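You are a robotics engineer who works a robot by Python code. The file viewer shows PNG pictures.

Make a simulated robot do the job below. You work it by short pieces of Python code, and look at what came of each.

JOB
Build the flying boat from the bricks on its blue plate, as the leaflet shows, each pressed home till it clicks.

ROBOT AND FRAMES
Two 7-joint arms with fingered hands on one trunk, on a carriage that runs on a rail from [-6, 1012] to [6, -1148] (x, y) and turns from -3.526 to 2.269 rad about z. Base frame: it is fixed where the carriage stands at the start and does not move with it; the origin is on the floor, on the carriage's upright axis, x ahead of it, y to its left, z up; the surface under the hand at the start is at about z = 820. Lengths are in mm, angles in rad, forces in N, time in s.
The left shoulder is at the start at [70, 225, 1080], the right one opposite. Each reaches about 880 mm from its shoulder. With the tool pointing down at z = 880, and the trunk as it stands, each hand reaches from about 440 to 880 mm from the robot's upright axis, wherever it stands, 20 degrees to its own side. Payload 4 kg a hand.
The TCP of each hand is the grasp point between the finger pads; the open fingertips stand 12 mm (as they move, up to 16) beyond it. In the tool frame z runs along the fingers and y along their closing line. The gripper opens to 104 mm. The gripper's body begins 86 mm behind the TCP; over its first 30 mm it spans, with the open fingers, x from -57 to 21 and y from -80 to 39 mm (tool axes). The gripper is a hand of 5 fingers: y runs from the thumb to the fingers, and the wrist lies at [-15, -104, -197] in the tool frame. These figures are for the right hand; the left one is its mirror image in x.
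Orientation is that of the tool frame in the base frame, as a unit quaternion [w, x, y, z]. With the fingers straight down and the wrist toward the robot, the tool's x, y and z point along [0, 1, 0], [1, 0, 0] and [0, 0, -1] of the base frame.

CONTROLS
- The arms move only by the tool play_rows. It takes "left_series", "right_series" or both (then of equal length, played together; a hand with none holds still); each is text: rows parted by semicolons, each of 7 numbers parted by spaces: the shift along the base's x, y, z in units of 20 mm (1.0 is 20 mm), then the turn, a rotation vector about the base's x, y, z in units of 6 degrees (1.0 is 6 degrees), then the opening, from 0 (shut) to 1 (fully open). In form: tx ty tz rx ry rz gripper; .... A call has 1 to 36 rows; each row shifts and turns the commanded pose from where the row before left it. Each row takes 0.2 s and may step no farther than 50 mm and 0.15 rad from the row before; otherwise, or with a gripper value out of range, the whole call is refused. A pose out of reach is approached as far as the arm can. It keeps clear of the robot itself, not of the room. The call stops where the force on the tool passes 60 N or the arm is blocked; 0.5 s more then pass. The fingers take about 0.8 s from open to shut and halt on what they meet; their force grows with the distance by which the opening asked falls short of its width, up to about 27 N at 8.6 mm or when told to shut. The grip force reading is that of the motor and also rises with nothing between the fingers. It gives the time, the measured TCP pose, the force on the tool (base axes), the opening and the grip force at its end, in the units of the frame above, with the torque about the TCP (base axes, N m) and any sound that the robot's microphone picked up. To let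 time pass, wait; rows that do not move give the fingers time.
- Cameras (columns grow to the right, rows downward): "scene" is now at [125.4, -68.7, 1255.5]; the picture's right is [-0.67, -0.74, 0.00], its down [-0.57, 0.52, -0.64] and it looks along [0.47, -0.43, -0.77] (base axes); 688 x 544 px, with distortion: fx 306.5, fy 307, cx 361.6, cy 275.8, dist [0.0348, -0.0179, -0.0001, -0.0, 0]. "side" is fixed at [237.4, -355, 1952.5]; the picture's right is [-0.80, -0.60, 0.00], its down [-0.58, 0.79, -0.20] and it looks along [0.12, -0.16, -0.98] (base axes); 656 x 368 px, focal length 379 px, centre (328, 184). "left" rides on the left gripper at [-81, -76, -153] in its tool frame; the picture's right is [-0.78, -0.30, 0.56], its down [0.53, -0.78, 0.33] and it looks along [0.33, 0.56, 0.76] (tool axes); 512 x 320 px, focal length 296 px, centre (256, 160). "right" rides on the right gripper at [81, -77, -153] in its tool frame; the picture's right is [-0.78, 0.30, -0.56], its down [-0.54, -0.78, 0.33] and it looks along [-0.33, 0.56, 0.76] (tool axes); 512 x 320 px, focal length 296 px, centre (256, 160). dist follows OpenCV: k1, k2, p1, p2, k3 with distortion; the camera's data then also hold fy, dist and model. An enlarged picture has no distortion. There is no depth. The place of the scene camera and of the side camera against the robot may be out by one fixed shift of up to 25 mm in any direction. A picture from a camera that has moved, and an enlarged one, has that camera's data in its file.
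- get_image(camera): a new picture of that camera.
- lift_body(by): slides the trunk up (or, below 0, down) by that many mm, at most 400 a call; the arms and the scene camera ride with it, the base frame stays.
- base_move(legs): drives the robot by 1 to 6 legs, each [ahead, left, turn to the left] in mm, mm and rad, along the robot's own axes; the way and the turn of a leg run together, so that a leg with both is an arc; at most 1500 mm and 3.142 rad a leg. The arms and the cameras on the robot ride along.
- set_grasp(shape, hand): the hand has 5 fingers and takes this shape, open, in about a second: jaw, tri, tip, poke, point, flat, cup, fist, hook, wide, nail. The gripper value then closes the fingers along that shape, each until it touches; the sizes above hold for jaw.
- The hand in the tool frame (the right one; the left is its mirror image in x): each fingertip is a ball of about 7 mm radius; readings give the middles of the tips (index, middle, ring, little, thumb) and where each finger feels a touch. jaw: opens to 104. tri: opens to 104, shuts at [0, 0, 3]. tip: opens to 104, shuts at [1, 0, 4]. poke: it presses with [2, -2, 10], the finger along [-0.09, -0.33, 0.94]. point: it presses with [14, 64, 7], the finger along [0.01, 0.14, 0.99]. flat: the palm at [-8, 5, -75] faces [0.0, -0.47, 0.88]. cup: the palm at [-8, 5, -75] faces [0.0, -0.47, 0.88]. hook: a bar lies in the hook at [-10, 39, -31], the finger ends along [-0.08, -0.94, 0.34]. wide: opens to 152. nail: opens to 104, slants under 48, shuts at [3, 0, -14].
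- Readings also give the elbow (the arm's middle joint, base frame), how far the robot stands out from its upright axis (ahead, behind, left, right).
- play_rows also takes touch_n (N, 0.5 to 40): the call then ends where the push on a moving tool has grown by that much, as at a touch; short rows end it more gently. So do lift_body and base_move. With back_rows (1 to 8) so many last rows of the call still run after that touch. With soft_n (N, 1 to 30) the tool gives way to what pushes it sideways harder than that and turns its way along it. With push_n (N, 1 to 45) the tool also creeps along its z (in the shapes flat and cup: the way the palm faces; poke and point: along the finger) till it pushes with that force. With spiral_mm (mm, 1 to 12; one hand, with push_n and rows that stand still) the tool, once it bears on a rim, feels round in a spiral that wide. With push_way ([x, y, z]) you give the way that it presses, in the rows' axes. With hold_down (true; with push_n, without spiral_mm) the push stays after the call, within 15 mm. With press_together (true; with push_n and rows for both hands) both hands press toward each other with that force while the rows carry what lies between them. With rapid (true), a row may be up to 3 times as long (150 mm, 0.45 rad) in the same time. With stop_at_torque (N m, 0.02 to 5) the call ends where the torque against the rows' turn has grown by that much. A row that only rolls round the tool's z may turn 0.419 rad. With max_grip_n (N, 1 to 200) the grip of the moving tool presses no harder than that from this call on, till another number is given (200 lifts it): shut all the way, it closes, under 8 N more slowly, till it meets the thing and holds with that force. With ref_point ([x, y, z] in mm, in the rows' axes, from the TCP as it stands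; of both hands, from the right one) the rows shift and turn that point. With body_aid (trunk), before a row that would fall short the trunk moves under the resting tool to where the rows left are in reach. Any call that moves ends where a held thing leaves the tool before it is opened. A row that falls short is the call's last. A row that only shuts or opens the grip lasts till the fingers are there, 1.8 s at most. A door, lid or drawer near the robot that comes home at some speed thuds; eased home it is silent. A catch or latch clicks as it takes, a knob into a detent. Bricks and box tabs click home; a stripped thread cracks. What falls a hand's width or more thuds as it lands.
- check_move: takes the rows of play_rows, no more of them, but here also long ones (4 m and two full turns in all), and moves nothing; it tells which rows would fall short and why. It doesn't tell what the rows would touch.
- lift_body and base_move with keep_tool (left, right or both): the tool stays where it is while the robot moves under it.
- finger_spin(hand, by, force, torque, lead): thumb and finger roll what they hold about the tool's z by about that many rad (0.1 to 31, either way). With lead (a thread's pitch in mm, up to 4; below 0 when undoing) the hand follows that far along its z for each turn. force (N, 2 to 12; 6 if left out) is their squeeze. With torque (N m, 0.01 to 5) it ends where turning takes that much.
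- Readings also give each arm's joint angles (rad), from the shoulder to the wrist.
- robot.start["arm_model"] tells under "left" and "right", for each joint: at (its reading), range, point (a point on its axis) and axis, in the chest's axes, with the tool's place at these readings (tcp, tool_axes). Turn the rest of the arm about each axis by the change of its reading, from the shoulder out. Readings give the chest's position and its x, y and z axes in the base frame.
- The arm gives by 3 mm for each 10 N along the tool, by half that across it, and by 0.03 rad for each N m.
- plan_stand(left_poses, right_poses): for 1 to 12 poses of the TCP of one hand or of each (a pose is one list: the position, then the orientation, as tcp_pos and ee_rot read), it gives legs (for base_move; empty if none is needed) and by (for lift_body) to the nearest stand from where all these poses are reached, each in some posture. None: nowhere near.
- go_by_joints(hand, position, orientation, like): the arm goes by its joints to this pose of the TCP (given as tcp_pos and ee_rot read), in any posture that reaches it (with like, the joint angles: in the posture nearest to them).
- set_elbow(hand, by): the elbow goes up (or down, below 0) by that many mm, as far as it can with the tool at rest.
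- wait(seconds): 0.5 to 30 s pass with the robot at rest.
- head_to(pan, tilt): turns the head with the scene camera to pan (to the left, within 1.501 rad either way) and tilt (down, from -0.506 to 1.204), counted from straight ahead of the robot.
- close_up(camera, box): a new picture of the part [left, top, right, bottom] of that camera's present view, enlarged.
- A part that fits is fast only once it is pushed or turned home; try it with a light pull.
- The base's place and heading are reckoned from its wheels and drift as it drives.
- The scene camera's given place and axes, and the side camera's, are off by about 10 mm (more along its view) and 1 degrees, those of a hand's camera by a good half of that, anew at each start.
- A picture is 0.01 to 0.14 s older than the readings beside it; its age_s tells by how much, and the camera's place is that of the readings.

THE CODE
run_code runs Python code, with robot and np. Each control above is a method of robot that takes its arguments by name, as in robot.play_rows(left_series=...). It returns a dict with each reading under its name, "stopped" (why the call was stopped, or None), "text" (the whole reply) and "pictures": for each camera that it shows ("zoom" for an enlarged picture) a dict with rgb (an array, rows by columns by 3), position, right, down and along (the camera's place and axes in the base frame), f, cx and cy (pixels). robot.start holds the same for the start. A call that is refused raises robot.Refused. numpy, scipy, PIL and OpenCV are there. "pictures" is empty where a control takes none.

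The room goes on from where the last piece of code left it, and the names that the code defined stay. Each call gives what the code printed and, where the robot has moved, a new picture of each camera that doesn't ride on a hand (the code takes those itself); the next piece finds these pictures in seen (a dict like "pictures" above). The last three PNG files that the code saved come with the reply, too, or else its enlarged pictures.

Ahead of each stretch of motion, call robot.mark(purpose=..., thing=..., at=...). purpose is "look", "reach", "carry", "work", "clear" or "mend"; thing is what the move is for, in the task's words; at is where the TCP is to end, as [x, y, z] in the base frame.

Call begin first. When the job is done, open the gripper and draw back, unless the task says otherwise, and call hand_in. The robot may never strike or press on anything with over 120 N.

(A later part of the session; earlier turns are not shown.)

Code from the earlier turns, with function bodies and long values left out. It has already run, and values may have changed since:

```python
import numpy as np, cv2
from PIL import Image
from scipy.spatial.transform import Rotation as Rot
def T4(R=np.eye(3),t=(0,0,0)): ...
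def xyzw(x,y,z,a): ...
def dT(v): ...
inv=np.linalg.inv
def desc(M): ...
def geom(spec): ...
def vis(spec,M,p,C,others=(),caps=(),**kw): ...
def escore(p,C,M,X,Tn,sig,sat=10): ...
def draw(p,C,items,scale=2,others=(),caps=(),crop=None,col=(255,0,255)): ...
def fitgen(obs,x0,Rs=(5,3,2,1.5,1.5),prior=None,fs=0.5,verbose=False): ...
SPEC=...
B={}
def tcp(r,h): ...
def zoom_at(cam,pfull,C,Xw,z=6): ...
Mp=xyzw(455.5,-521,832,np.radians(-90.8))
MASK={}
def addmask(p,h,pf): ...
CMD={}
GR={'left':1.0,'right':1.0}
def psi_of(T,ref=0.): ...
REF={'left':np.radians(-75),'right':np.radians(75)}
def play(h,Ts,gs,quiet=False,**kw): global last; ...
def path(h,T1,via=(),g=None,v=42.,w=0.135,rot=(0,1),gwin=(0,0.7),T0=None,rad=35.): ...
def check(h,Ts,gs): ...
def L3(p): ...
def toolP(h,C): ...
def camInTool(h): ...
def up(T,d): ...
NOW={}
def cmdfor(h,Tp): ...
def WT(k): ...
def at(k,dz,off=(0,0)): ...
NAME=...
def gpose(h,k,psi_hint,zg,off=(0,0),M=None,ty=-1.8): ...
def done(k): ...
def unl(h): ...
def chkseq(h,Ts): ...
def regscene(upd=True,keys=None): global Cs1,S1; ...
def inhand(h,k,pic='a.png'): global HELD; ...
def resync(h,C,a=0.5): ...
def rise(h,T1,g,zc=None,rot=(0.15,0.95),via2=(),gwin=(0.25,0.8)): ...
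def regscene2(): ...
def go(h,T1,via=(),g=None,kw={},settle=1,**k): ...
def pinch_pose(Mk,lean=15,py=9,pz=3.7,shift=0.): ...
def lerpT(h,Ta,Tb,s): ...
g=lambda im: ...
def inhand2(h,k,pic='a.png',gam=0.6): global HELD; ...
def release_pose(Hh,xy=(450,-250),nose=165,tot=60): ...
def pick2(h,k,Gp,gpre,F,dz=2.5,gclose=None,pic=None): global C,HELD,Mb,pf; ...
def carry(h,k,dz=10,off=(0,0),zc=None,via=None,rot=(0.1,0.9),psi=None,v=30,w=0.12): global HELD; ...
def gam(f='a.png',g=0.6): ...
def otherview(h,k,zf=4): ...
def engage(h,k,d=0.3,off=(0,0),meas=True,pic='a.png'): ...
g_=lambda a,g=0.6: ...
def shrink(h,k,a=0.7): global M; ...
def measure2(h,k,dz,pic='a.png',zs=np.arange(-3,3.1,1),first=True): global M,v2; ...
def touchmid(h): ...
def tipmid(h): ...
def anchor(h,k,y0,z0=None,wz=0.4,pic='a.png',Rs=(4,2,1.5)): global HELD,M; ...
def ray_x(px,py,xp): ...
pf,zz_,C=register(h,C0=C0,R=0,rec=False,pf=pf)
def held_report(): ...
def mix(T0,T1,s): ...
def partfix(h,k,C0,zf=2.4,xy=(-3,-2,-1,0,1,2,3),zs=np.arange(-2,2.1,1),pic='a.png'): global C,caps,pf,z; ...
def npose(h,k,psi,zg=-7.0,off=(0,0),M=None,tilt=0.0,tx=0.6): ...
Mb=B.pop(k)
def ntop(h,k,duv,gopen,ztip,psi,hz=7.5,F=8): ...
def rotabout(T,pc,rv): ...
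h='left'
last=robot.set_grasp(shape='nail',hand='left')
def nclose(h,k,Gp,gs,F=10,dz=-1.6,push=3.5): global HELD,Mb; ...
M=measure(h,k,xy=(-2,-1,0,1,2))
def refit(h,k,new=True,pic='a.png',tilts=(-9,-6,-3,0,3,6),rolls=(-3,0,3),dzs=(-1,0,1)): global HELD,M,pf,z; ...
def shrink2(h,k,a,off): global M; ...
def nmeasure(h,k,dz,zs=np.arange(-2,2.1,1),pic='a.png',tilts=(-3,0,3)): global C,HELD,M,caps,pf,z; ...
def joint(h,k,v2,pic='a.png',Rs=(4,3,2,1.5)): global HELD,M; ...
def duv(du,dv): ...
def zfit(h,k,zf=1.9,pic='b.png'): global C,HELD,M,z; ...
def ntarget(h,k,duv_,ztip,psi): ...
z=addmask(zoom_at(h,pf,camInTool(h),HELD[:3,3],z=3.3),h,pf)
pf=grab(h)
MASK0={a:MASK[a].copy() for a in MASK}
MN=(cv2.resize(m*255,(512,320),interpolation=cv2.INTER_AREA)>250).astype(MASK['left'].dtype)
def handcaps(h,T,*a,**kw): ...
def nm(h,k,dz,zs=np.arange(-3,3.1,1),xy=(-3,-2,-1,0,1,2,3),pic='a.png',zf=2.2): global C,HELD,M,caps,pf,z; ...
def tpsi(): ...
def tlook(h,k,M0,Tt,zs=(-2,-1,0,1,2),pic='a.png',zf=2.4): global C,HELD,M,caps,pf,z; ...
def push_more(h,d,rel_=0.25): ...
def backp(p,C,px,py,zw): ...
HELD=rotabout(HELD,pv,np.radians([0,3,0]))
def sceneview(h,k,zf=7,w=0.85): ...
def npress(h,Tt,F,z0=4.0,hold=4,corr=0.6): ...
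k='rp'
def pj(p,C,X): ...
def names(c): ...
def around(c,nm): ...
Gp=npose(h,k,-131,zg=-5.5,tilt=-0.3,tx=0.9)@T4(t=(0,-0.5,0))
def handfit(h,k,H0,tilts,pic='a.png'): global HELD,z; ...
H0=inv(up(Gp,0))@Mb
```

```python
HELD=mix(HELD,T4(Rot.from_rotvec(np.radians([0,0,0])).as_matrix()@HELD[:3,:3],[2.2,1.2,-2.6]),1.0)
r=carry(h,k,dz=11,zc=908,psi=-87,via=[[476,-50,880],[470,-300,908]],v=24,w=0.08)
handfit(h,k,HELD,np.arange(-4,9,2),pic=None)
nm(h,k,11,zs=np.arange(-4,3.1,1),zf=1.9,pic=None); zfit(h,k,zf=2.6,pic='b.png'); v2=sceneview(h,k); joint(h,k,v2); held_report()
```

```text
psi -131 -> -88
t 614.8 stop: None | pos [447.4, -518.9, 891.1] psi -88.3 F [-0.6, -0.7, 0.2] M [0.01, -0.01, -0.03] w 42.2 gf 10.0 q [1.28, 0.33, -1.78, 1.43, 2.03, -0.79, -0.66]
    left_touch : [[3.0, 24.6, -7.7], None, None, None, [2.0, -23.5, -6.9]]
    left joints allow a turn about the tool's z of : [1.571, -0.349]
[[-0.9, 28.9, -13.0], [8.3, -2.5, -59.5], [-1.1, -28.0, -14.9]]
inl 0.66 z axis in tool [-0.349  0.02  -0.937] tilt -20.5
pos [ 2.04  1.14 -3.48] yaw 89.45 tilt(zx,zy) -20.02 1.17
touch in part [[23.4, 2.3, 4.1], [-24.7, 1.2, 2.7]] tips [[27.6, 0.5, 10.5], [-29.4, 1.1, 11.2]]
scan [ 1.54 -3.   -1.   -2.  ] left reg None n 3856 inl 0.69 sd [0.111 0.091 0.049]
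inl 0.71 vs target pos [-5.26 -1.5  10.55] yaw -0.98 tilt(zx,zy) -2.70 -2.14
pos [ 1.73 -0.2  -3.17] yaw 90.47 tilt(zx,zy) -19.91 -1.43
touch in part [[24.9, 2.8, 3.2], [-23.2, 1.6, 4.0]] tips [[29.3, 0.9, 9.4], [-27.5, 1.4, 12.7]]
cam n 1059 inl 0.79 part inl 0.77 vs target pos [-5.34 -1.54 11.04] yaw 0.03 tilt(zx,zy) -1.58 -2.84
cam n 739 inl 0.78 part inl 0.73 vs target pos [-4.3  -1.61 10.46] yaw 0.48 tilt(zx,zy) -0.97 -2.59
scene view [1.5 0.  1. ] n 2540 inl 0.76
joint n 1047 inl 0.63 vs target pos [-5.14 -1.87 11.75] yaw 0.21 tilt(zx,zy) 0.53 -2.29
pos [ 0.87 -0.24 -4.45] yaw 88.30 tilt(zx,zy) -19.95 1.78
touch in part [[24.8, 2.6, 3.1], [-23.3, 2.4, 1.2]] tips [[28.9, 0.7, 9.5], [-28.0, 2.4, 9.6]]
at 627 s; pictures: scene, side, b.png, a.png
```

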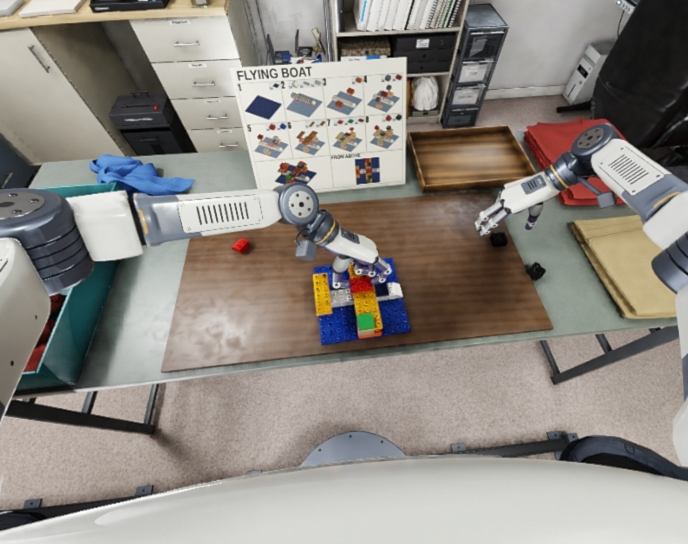

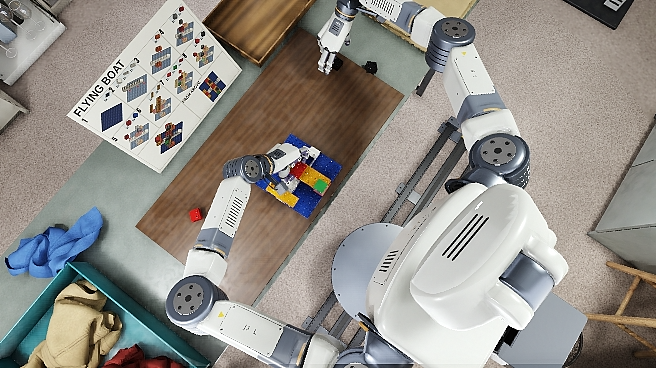

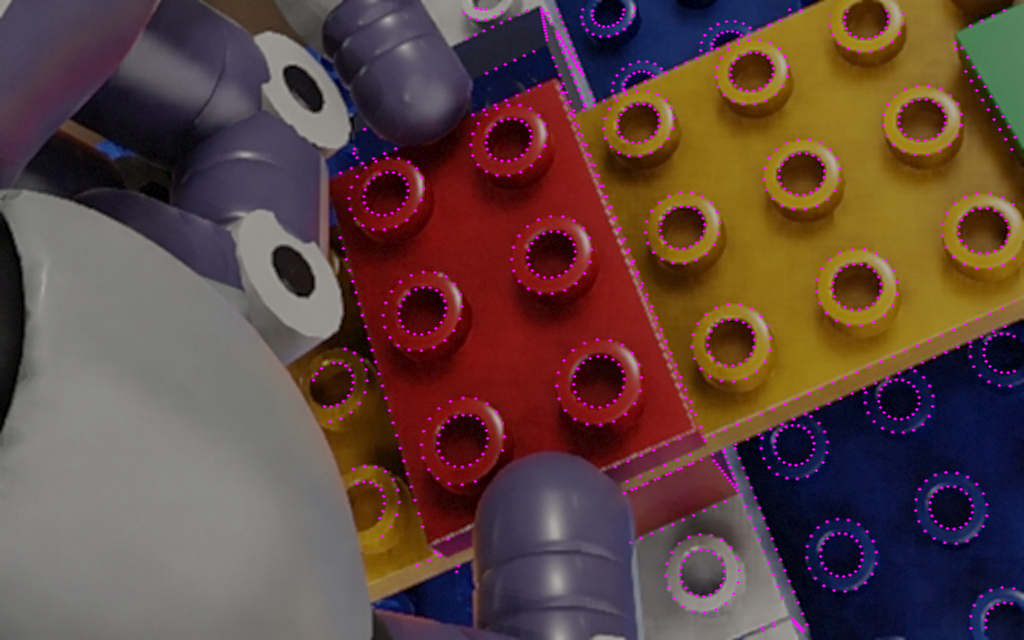

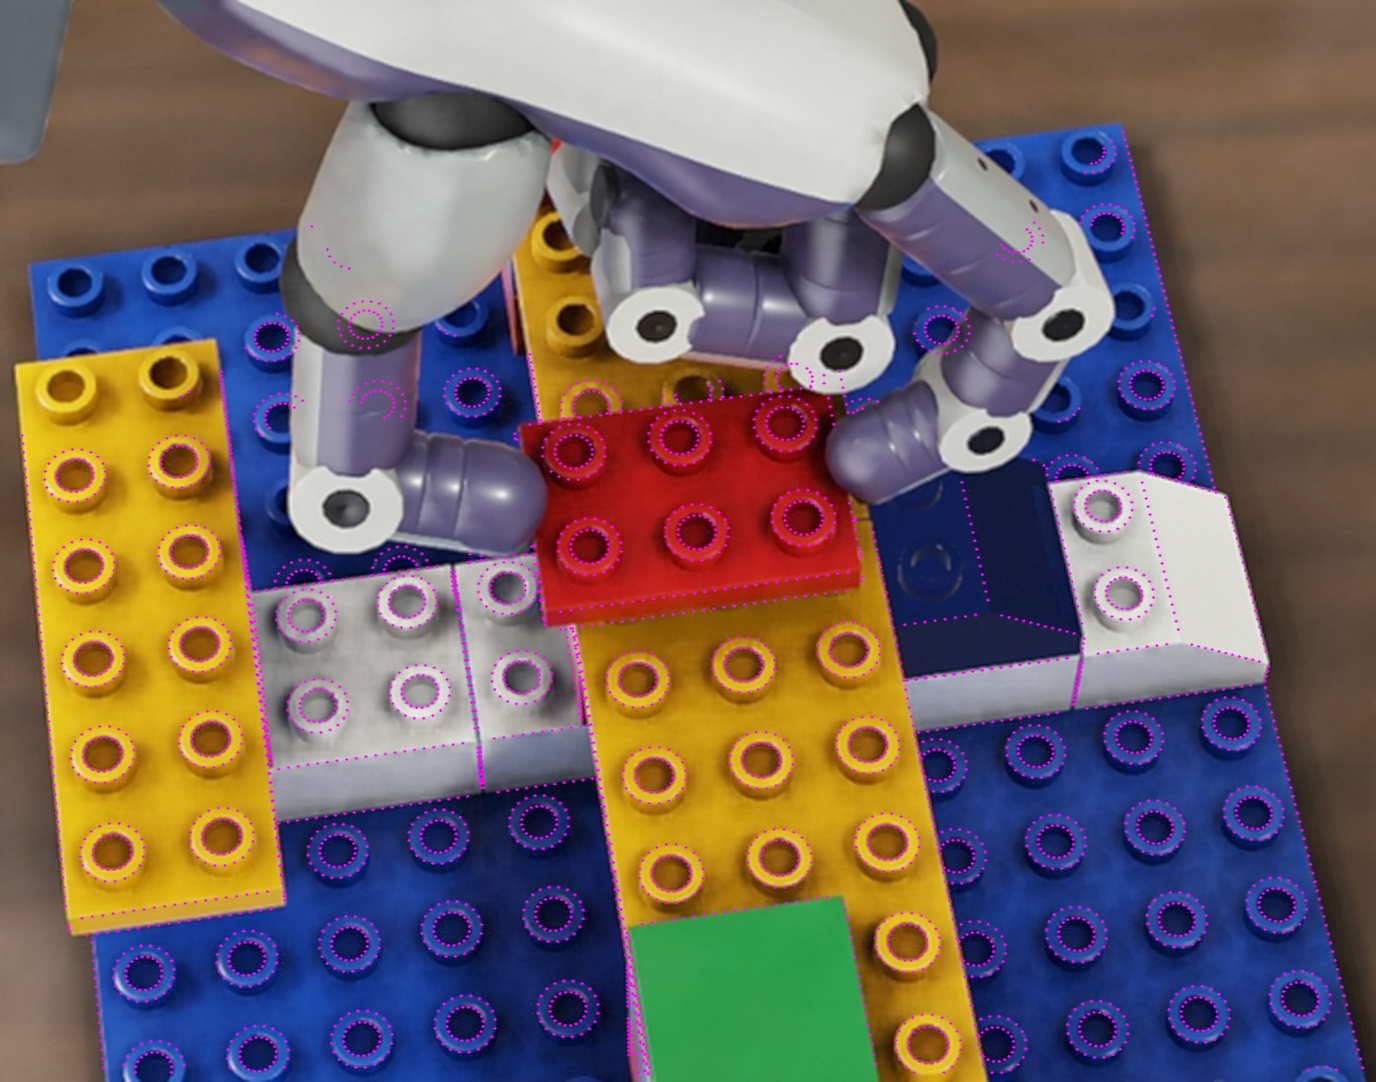

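```python
M=mix(M,T4(M[:3,:3],WT(k)[:3,3]+B['pl'][:3,:3]@np.array([-4.9,-1.7,11.2])),1.0); HELD=inv(toolP(h,C))@M
shrink(h,k,0.82)
T0=CMD[h].copy(); T1=cmdfor(h,at(k,6.4))
r=play(h,[mix(T0,T1,s) for s in (0.4,0.8,1,1)],[0]*4)
nm(h,k,6.4,zs=np.arange(-2,2.1,1),xy=(-2,-1,0,1,2),zf=2.2,pic=None); zfit(h,k,zf=2.6,pic='b.png'); v2=sceneview(h,k); joint(h,k,v2,pic=None); held_report()
```

```text
t 629.6 stop: None | pos [450.1, -525.2, 886.1] psi -88.3 F [0.3, -0.9, -0.2] M [0.0, 0.0, 0.02] w 41.8 gf 10.5 q [1.26, 0.31, -1.77, 1.38, 2.06, -0.83, -0.69]
    left_touch : [[3.2, 23.7, -8.3], None, None, None, [3.2, -24.2, -6.7]]
    left joints allow a turn about the tool's z of : [1.396, -0.524]
scan [1.62 0.   0.   0.  ] left reg None n 4038 inl 0.67 sd [0.107 0.091 0.048]
inl 0.67 vs target pos [1.11 0.15 6.2 ] yaw -0.03 tilt(zx,zy) 0.01 -0.84
pos [ 1.69  1.22 -3.58] yaw 88.68 tilt(zx,zy) -20.32 1.47
touch in part [[22.4, 2.8, 4.5], [-25.4, 2.9, 1.7]] tips [[26.2, -0.3, 11.1], [-30.7, 1.4, 9.5]]
cam n 838 inl 0.77 part inl 0.80 vs target pos [0.9  0.63 5.99] yaw -0.95 tilt(zx,zy) -0.57 -1.93
cam n 735 inl 0.75 part inl 0.73 vs target pos [0.96 0.65 5.88] yaw -1.06 tilt(zx,zy) -0.63 -1.85
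scene view [1.48 0.   1.  ] n 2561 inl 0.76
joint n 1052 inl 0.78 vs target pos [0.97 0.6  5.85] yaw -1.13 tilt(zx,zy) -0.66 -1.43
pos [ 2.16  0.93 -3.57] yaw 89.90 tilt(zx,zy) -20.80 0.79
touch in part [[22.7, 2.8, 4.3], [-25.2, 2.0, 2.2]] tips [[26.6, -0.1, 11.0], [-30.3, 0.5, 10.0]]
at 639 s; pictures: scene, side, b.png
```

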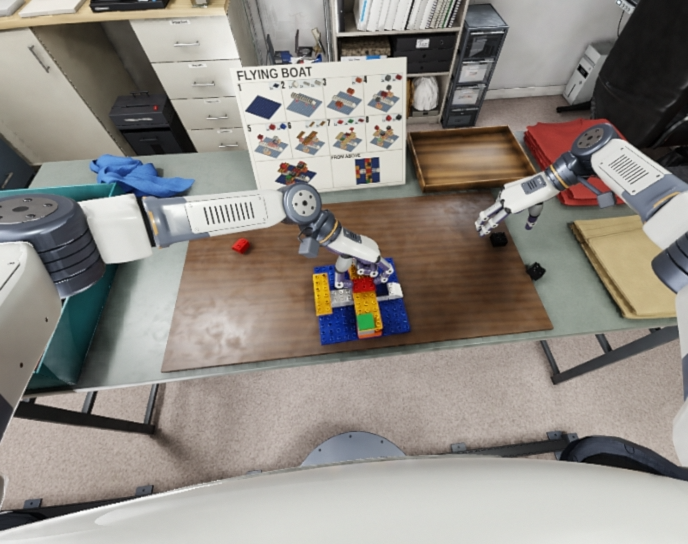

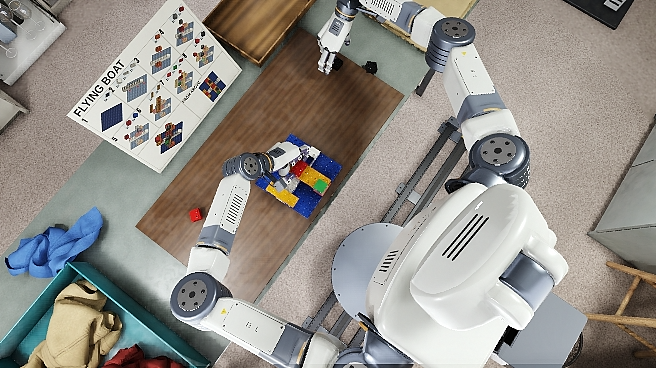

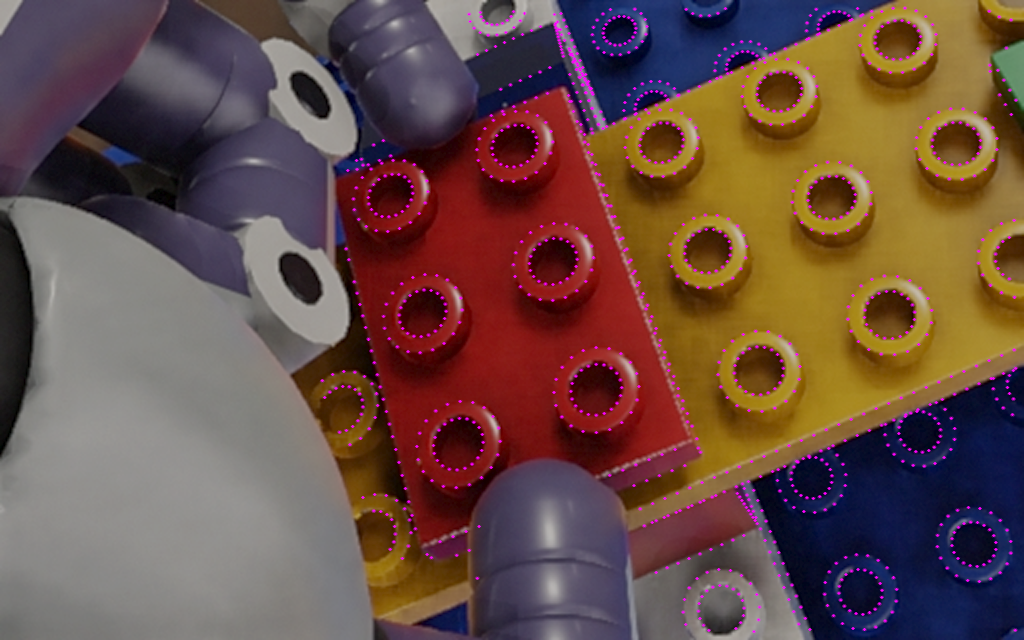

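```python
shrink(h,k,0.7)
robot.mark(purpose='work',thing=NAME[k],at=L3((Mp@at(k,0))[:3,3]))
r=play(h,[cmdfor(h,at(k,x)) for x in (5.6,5.0,3.8,2.4,1.0,0.2,0.2)],[0]*7)
nm(h,k,3.2,zs=np.arange(-2,2.1,1),xy=(-2,-1,0,1,2),zf=2.2,pic=None); zfit(h,k,zf=2.6,pic='b.png'); v2=sceneview(h,k); joint(h,k,v2,pic=None); held_report()
```

```text
t 640.7 stop: None | pos [450.4, -525.3, 884.3] psi -87.9 F [-0.5, 1.5, 5.6] M [0.02, -0.03, -0.03] w 42.3 gf 9.6 q [1.25, 0.3, -1.76, 1.36, 2.07, -0.84, -0.69]
    left_touch : [[3.7, 25.2, -7.7], None, None, None, [2.5, -22.3, -7.8]]
    left joints allow a turn about the tool's z of : [1.222, -0.524]
scan [1.65 1.   1.   1.  ] left reg None n 4056 inl 0.67 sd [0.106 0.088 0.048]
inl 0.64 vs target pos [1.1  0.58 4.14] yaw -0.37 tilt(zx,zy) -0.28 0.11
pos [ 1.95  0.97 -3.9 ] yaw 89.57 tilt(zx,zy) -20.27 1.08
touch in part [[24.2, 3.0, 3.4], [-23.3, 1.9, 3.0]] tips [[27.4, 1.7, 10.5], [-29.2, 1.1, 12.2]]
cam n 825 inl 0.76 part inl 0.78 vs target pos [1.06 0.65 4.19] yaw -0.25 tilt(zx,zy) -0.28 -0.38
cam n 735 inl 0.72 part inl 0.72 vs target pos [1.09 0.61 4.2 ] yaw -0.27 tilt(zx,zy) -0.13 -0.38
scene view [1.44 0.   0.5 ] n 2581 inl 0.76
joint n 1040 inl 0.77 vs target pos [1.14 0.54 4.14] yaw -0.35 tilt(zx,zy) -0.21 0.13
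pos [ 1.85  0.9  -3.97] yaw 89.55 tilt(zx,zy) -20.14 1.14
touch in part [[24.2, 3.0, 3.3], [-23.3, 2.0, 2.9]] tips [[27.5, 1.7, 10.4], [-29.1, 1.1, 12.1]]
at 650 s; pictures: scene, side, b.png
```

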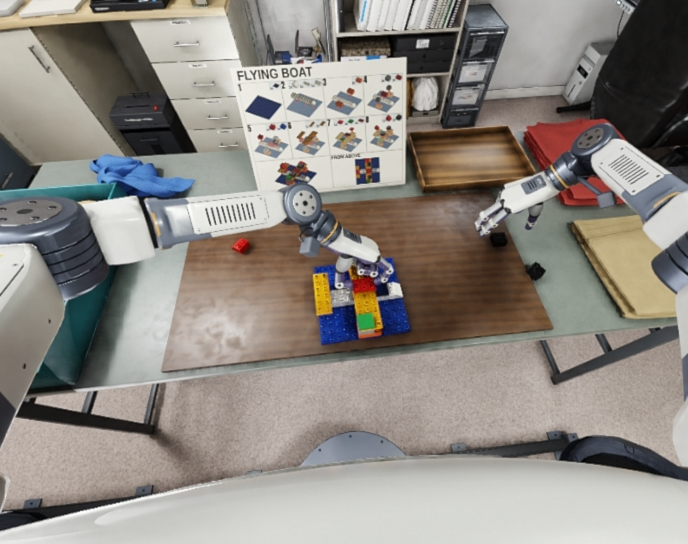

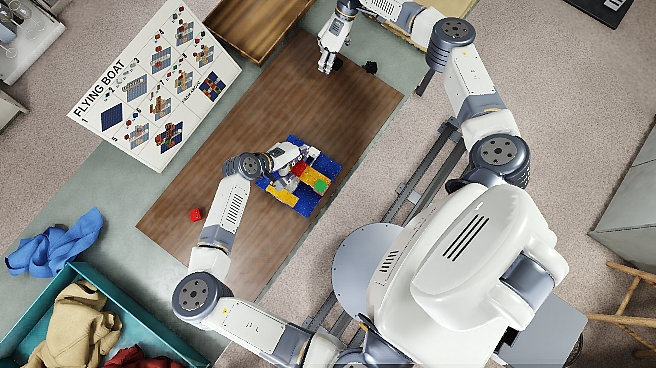

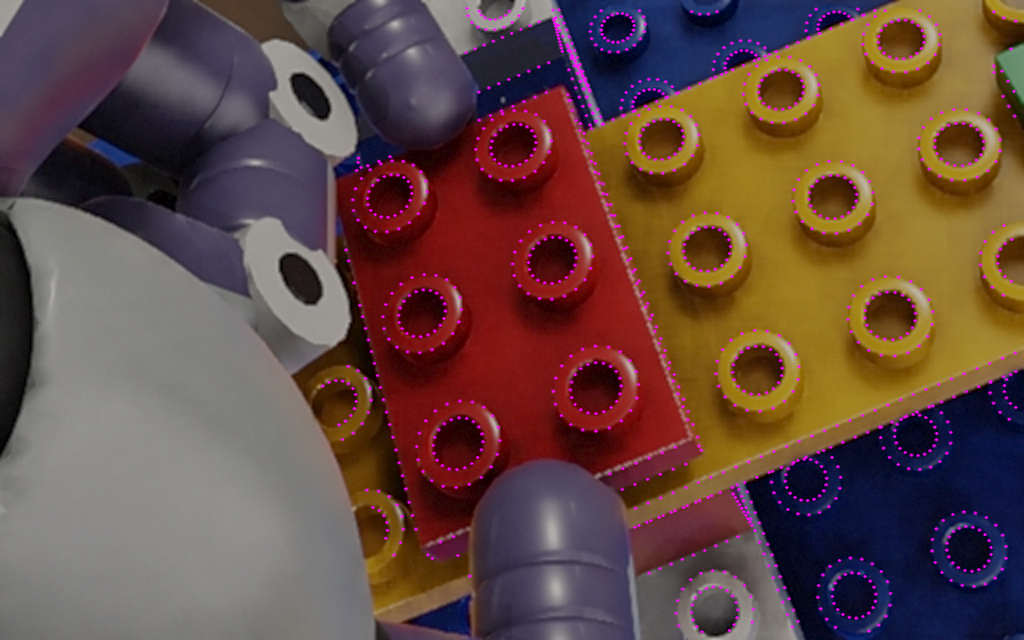

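```python
T0=CMD[h].copy(); Ta=up(T0,2.6); Tb=Ta.copy(); Tb[:3,3]+=duv(-1.25,-0.55)
r=play(h,[Ta,Tb,Tb,Tb,up(Tb,-1.5),up(Tb,-3.2),up(Tb,-3.2)],[0]*7)
nm(h,k,3.2,zs=np.arange(-2,2.1,1),xy=(-2,-1,0,1,2),zf=2.2,pic=None); zfit(h,k,zf=2.6,pic='b.png'); v2=sceneview(h,k); joint(h,k,v2,pic=None)
```

```text
t 653.1 stop: None | pos [449.8, -522.8, 883.3] psi -87.8 F [-1.2, 0.2, 4.1] M [0.05, 0.02, -0.01] w 42.1 gf 9.7 q [1.25, 0.31, -1.76, 1.36, 2.06, -0.84, -0.69]
    left_touch : [[3.1, 24.0, -9.0], None, None, None, [2.2, -23.9, -7.5]]
    left joints allow a turn about the tool's z of : [1.222, -0.524]
scan [ 1.63  1.    0.   -1.  ] left reg None n 3978 inl 0.67 sd [0.108 0.091 0.048]
inl 0.65 vs target pos [0.01 0.01 3.28] yaw 0.03 tilt(zx,zy) -0.92 0.46
pos [ 1.81  0.23 -3.97] yaw 89.47 tilt(zx,zy) -19.97 0.41
touch in part [[23.8, 2.8, 4.4], [-24.1, 1.8, 3.0]] tips [[28.0, 0.9, 10.7], [-29.0, 1.7, 11.6]]
cam n 971 inl 0.76 part inl 0.78 vs target pos [-0.02  0.05  3.24] yaw 0.08 tilt(zx,zy) -0.80 -0.07
cam n 710 inl 0.73 part inl 0.71 vs target pos [-0.03  0.02  3.22] yaw 0.08 tilt(zx,zy) -0.71 0.08
scene view [1.39 0.5  0.5 ] n 2579 inl 0.75
joint n 1043 inl 0.75 vs target pos [ 0.06 -0.    3.1 ] yaw 0.02 tilt(zx,zy) -0.86 0.47
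at 662 s; pictures: scene, side, b.png
```

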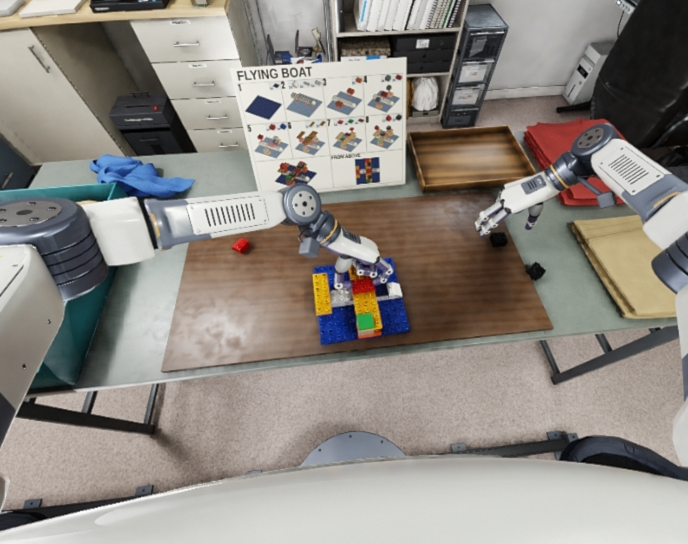

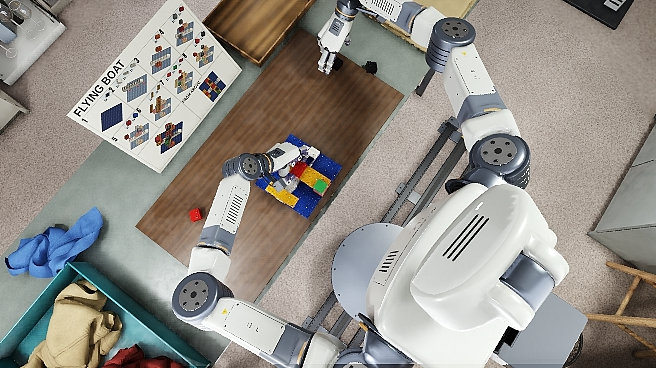

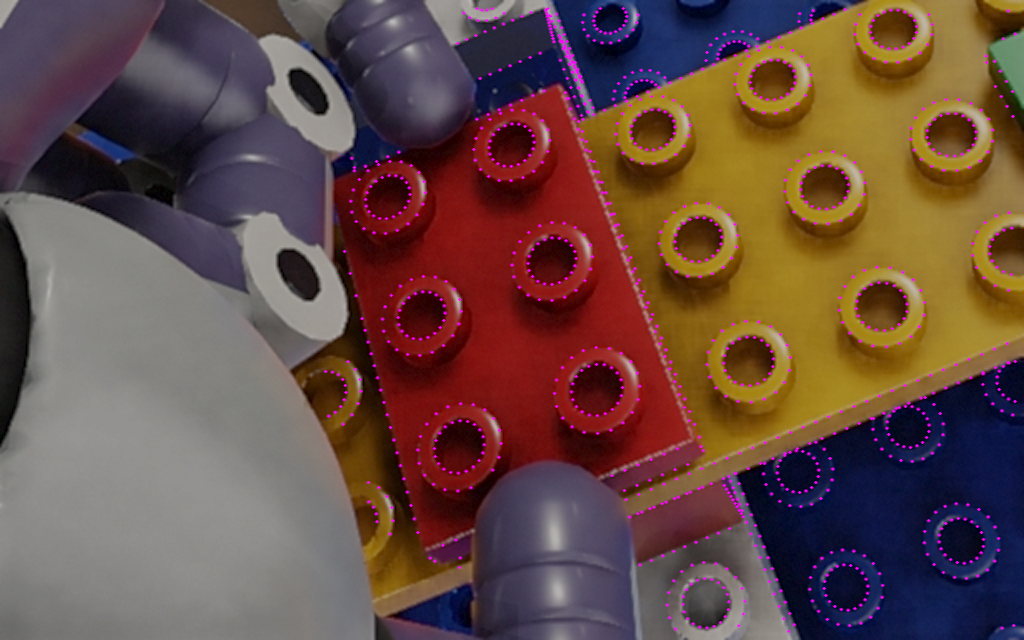

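```python
M0=WT(k).copy(); M0[2,3]+=3.2
T0=CMD[h].copy(); Fm=np.array(last[h+'_force']); Ta=up(T0,unl(h)); Ta[:2,3]+=Fm[:2]*0.2
NOW[h]=(NOW[h][0],up(Ta,1.2)); Tt=ntarget(h,k,(-3,1.5),16.6,-87); T1=cmdfor(h,up(Tt,11)); dzt=T1[2,3]-Ta[2,3]; print(dzt)
Ts=[Ta,Ta,Ta]; 
for s,zf_ in ((0.15,0.35),(0.42,0.75),(0.72,1.0),(1,1)):
    T=mix(Ta,T1,s); T[2,3]=Ta[2,3]+zf_*dzt; Ts.append(T)
Ts+=[T1,T1]; gs=[0,0.5,0.5,0.5,0.5,0.5,0.3,0,0]
print(check(h,Ts,gs)); r=play(h,Ts,gs,max_grip_n=10); print(np.array(r[h+'_fingertips'])[[0,4]].tolist())
tlook(h,k,M0,up(Tt,11)); print('tool - wanted',toolP(h,C)[:3,3]-Tt[:3,3]); v2=sceneview(h,k); joint(h,k,v2,pic=None)
```

```text
14.524911062811725
True
t 669.3 stop: None | pos [458.1, -521.5, 896.4] psi -86.9 F [0.3, 0.2, 0.4] M [0.0, -0.01, 0.01] w 0.0 gf 10.1 q [1.46, 0.34, -1.99, 1.66, 1.61, -0.5, -0.29]
    left_mean force : [0.03, 0.12, -0.22]
    right_mean force : [-0.08, -0.02, -0.4]
    left joints allow a turn about the tool's z of : [2.793, 0.0]
[[-4.0, 4.0, -13.9], [-2.7, -7.2, -14.9]]
scan [ 1.59 -1.5  -0.8   0.  ] left reg None n 3255 inl 0.72 sd [0.098 0.094 0.047]
cam n 970 inl 0.79 part inl 0.83 vs target pos [-0.11  0.12  3.75] yaw -0.04 tilt(zx,zy) -0.89 -1.07
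tips over part [[1.5, 1.1, 26.9], [-9.7, 2.3, 27.9]]
tool - wanted [-1.423 -0.944 10.626]
scene view [1.47 1.   0.5 ] n 2080 inl 0.79
joint n 688 inl 0.84 vs target pos [0.16 0.33 3.42] yaw -0.24 tilt(zx,zy) -1.30 -1.42
at 676 s; pictures: scene, side, a.png
```

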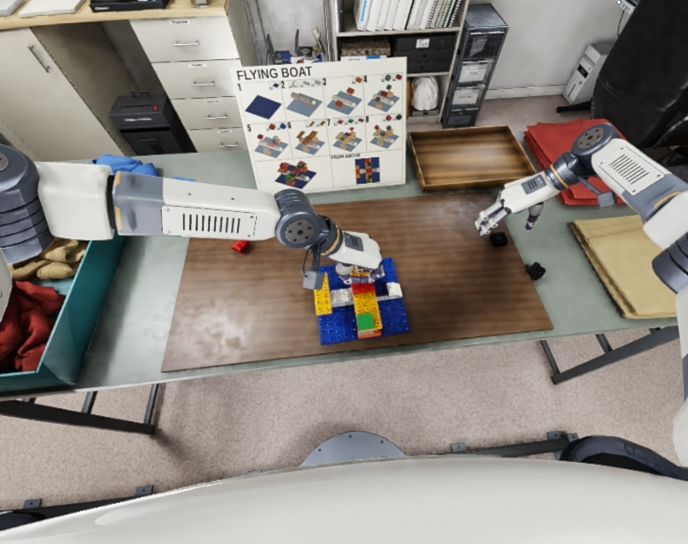

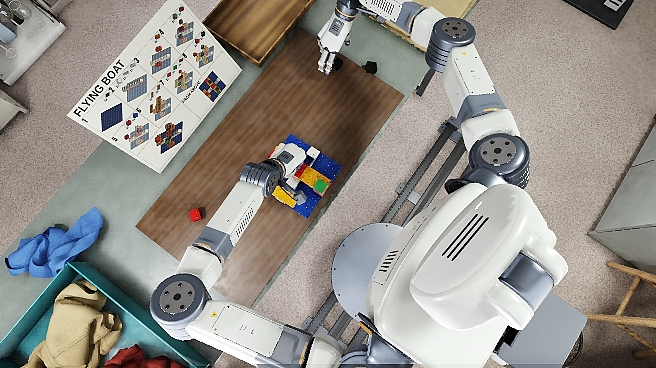

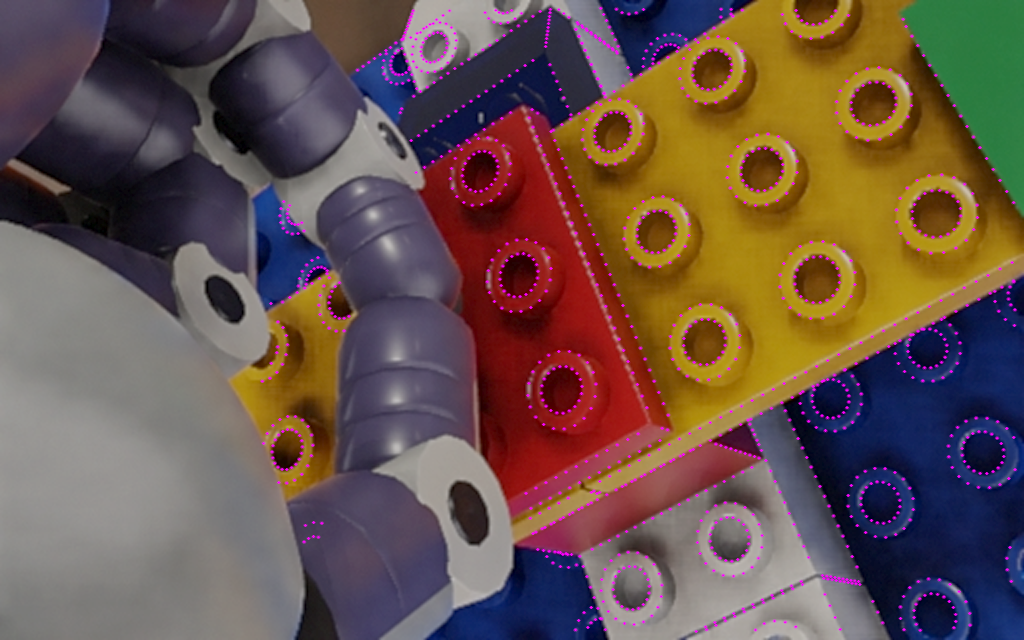

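```python
r=npress(h,Tt,30,z0=5.5,corr=0.35)
tlook(h,k,WT(k),up(Tt,0),zs=(-3,-2,-1,0,1,2,3)); v2=sceneview(h,k); joint(h,k,v2,pic=None)
```

```text
t 681.5 stop: None | pos [459.0, -522.8, 885.0] psi -86.8 F [-0.9, 5.4, 29.0] M [-0.13, -0.02, 0.02] w 0.9 gf 10.3 q [1.43, 0.33, -2.0, 1.64, 1.55, -0.47, -0.26]
    left_mean force : [-1.81, 4.79, 28.48]
    left_touch : [[-1.2, 18.4, -10.9], None, None, None, None]
    right_mean force : [-0.13, -0.18, -0.05]
    left joints allow a turn about the tool's z of : [0.0, 0.0]
    heard : click
[[-5.5, 1.0, -16.4], [-3.2, -7.8, -17.3]]
scan [ 1.6  0.8  0.  -2. ] left reg None n 3154 inl 0.72 sd [0.082 0.07  0.039]
cam n 856 inl 0.81 part inl 0.76 vs target pos [ 0.75  0.47 -0.78] yaw -0.49 tilt(zx,zy) -1.00 -0.44
tips over part [[0.7, -0.4, 16.7], [-8.1, 1.9, 17.5]]
scene view [ 1.45  0.   -1.  ] n 2002 inl 0.78
joint n 559 inl 0.85 vs target pos [0.24 0.29 0.22] yaw -0.35 tilt(zx,zy) -0.82 -1.62
at 688 s; pictures: scene, side, a.png
```

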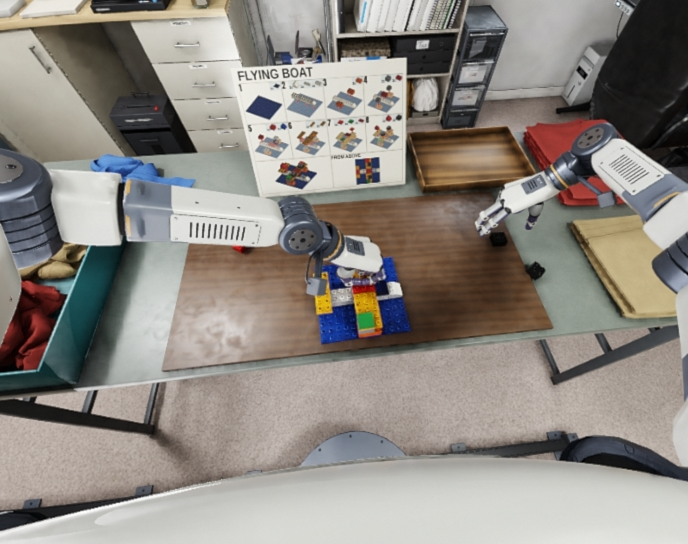

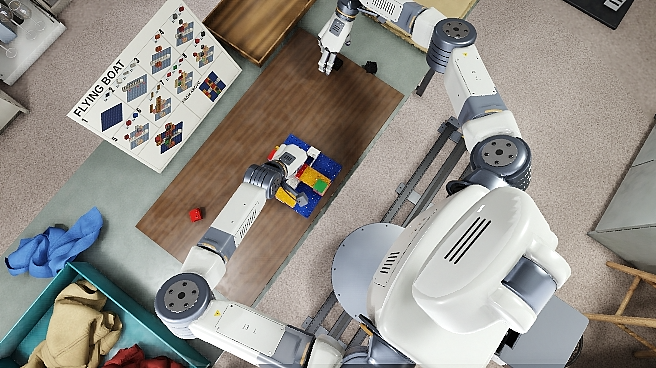

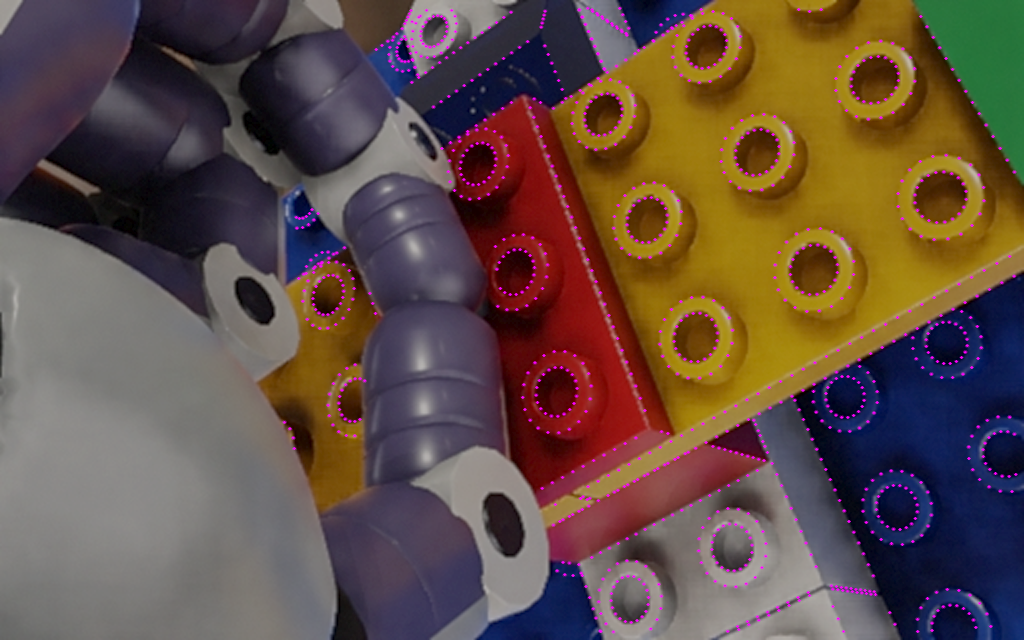

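```python
done('rp'); k='rsl'
Gp=gpose(h,k,-35,16.3,off=(-2,0),ty=0.5); T1=up(Mp@Gp,34); print(T1[:3,3],np.degrees(psi_of(T1,REF[h])),desc(inv(B[k])@Gp),geom(SPEC[k])[3])
Tf=Mp@WT(k)@inv(B[k])@Gp; print('place',Tf[:3,3],np.degrees(psi_of(Tf,np.radians(-120))))
robot.mark(purpose='reach',thing=NAME[k],at=L3((Mp@Gp)[:3,3]))
r=rise(h,T1,0.85,zc=918)
last=robot.set_grasp(shape='tip',hand='left'); GR['left']=1.0; MASK['left']=MASK0['left']&MN
regscene()
partfix(h,k,inv(Mp)@tcp(last,h)@camInTool(h),zf=3.0,xy=np.arange(-5,5.1,1)); print(np.array(last[h+'_fingertips'])[[0,4]].tolist(), 'cmd-reading',CMD[h][:3,3]-tcp(last,h)[:3,3])
```

```text
[ 624.996 -237.469  882.372] -34.84932401119621 pos [-2.  -0.5 16.3] yaw -0.00 tilt(zx,zy) 0.00 0.00 [(-15.8, 0), (15.8, 0), (15.8, 6.85), (0, np.float64(19.2)), (-15.8, np.float64(19.2))]
place [ 448.061 -433.089  899.096] -177.15372716675378
t 691.5 stop: None | pos [624.2, -234.4, 882.5] psi -34.9 F [-0.4, -0.1, 0.0] M [-0.01, 0.04, -0.01] w 93.4 gf 0.0 q [1.5, 0.77, -2.08, 1.45, 1.47, -0.37, 0.16]
    left joints allow a turn about the tool's z of : [0.0, 0.0]
scene cam [ -27.164 -320.02   626.061] plate pos [ 1.53 -4.62  0.  ] yaw 3.74 tilt(zx,zy)  n 1911 inl 0.86
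scan [1.28 0.   0.   0.  ] inl 0.91 tool in part pos [ 0.3   1.47 50.15] yaw 0.21 tilt(zx,zy) 0.01 0.77
[[-0.6, 59.0, 2.8], [0.2, -59.7, 2.1]] cmd-reading [ 0.696 -3.169 -0.528]
at 696 s; pictures: scene, side, a.png
```

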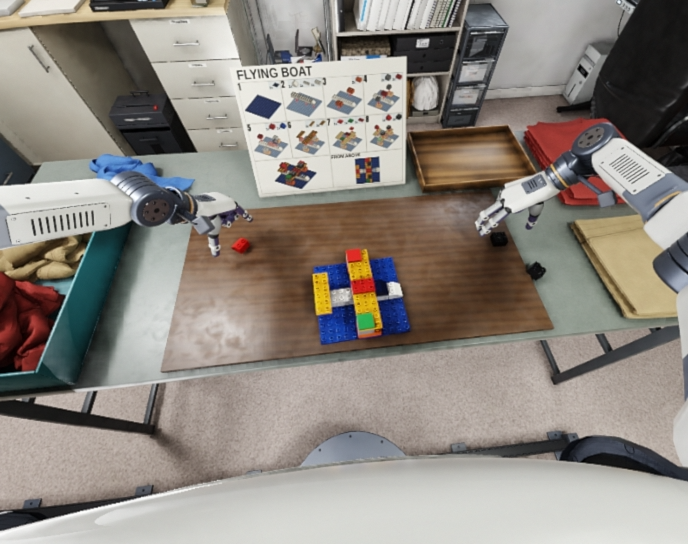

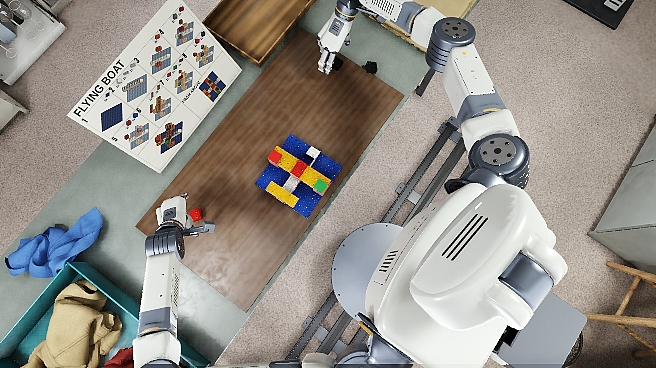

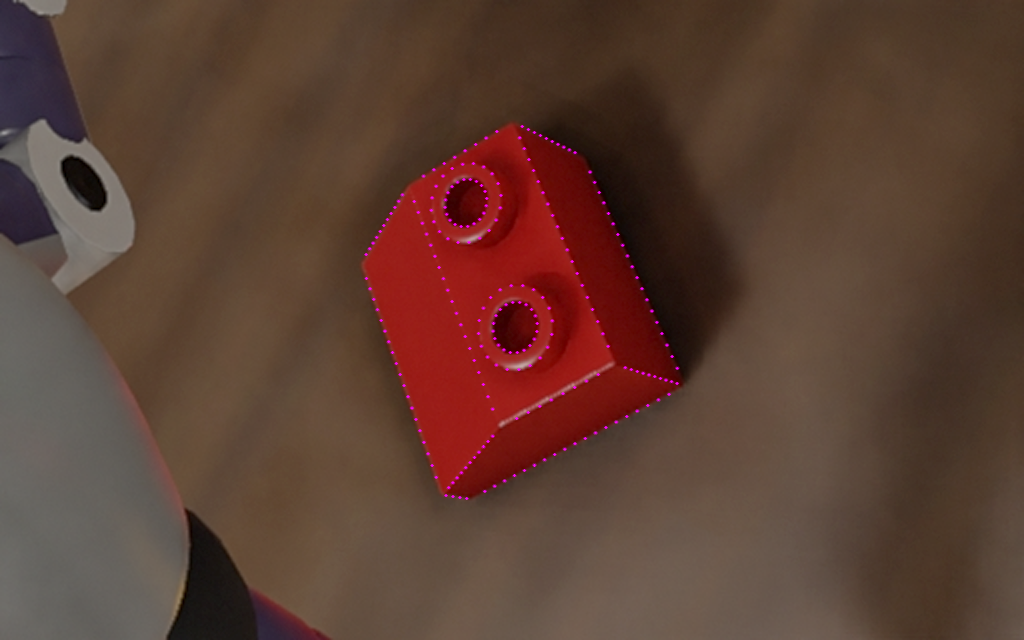

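```python
print([(np.round(j['range'],2).tolist()) for j in robot.start['arm_model']['left']['joints']] if 'joints' in robot.start['arm_model']['left'] else robot.start['arm_model']['left'].keys() if isinstance(robot.start['arm_model']['left'],dict) else robot.start['arm_model']['left'])
print(last['left_elbow'])
Tg=cmdfor(h,Gp); Tf=Mp@up(WT(k),10)@inv(B[k])@Gp
Ts,gs=path(h,Tg,g=0.46,v=16); Ts2,gs2=path(h,Tf,[[Tg[0,3],Tg[1,3],885],[500,-370,925],[Tf[0,3],Tf[1,3],925]],0,T0=Tg,rot=(0.1,0.9),rad=22,v=24,w=0.13); print(len(Ts),len(Ts2))
chkseq(h,Ts+Ts2+[up(Tf,-20)])
```

```text
dict_keys(['at', 'range', 'point', 'axis', 'slides', 'tcp', 'tool_axes'])
[325.6, -9.9, 1249.9]
3 23
every row is in reach
at 698 s; pictures: scene, side
```

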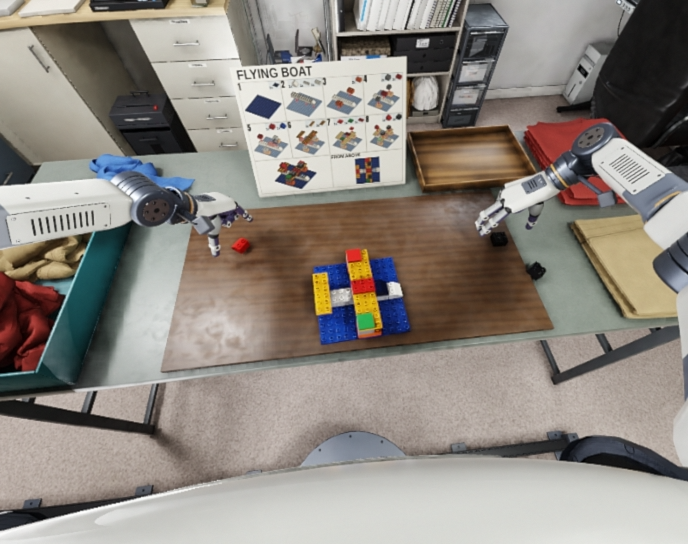

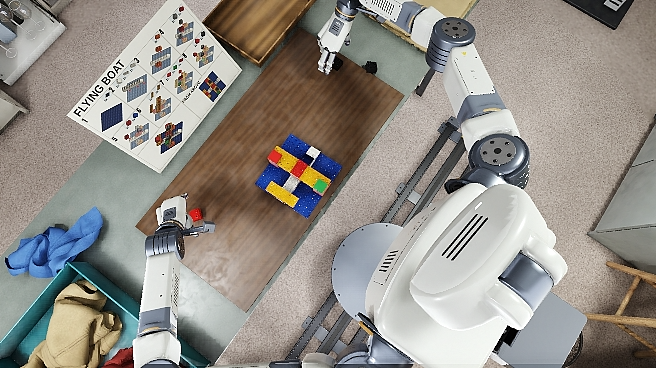

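```python
resync(h,C,a=0.6)
Gp=gpose(h,k,-35,16.3,off=(-2.6,0),ty=0.3)
r=go(h,cmdfor(h,up(Gp,1.0)),via=[cmdfor(h,up(Gp,14))[:3,3]],g=0.42,v=9,rad=8,gwin=(0,0.7)); print(np.array(r[h+'_fingertips'])[[0,4]].tolist())
partfix(h,k,up(Gp,1)@camInTool(h),zf=3.2); print('want',desc(inv(B[k])@Gp))
```

```text
t 701.7 stop: None | pos [624.5, -239.7, 849.6] psi -34.9 F [0.1, -0.4, -0.3] M [-0.01, 0.01, -0.01] w 42.6 gf 0.1 q [1.42, 0.74, -2.07, 1.39, 1.44, -0.31, 0.17]
    left joints allow a turn about the tool's z of : [0.0, 0.0]
[[-0.6, 26.6, 4.0], [0.2, -27.9, 3.6]]
scan [ 1.2  1.   1.  -1. ] inl 0.90 tool in part pos [-3.24 -0.68 17.23] yaw 0.09 tilt(zx,zy) -0.32 -0.23
want pos [-2.6 -0.3 16.3] yaw -0.00 tilt(zx,zy) 0.00 0.00
at 702 s; pictures: scene, side, a.png
```

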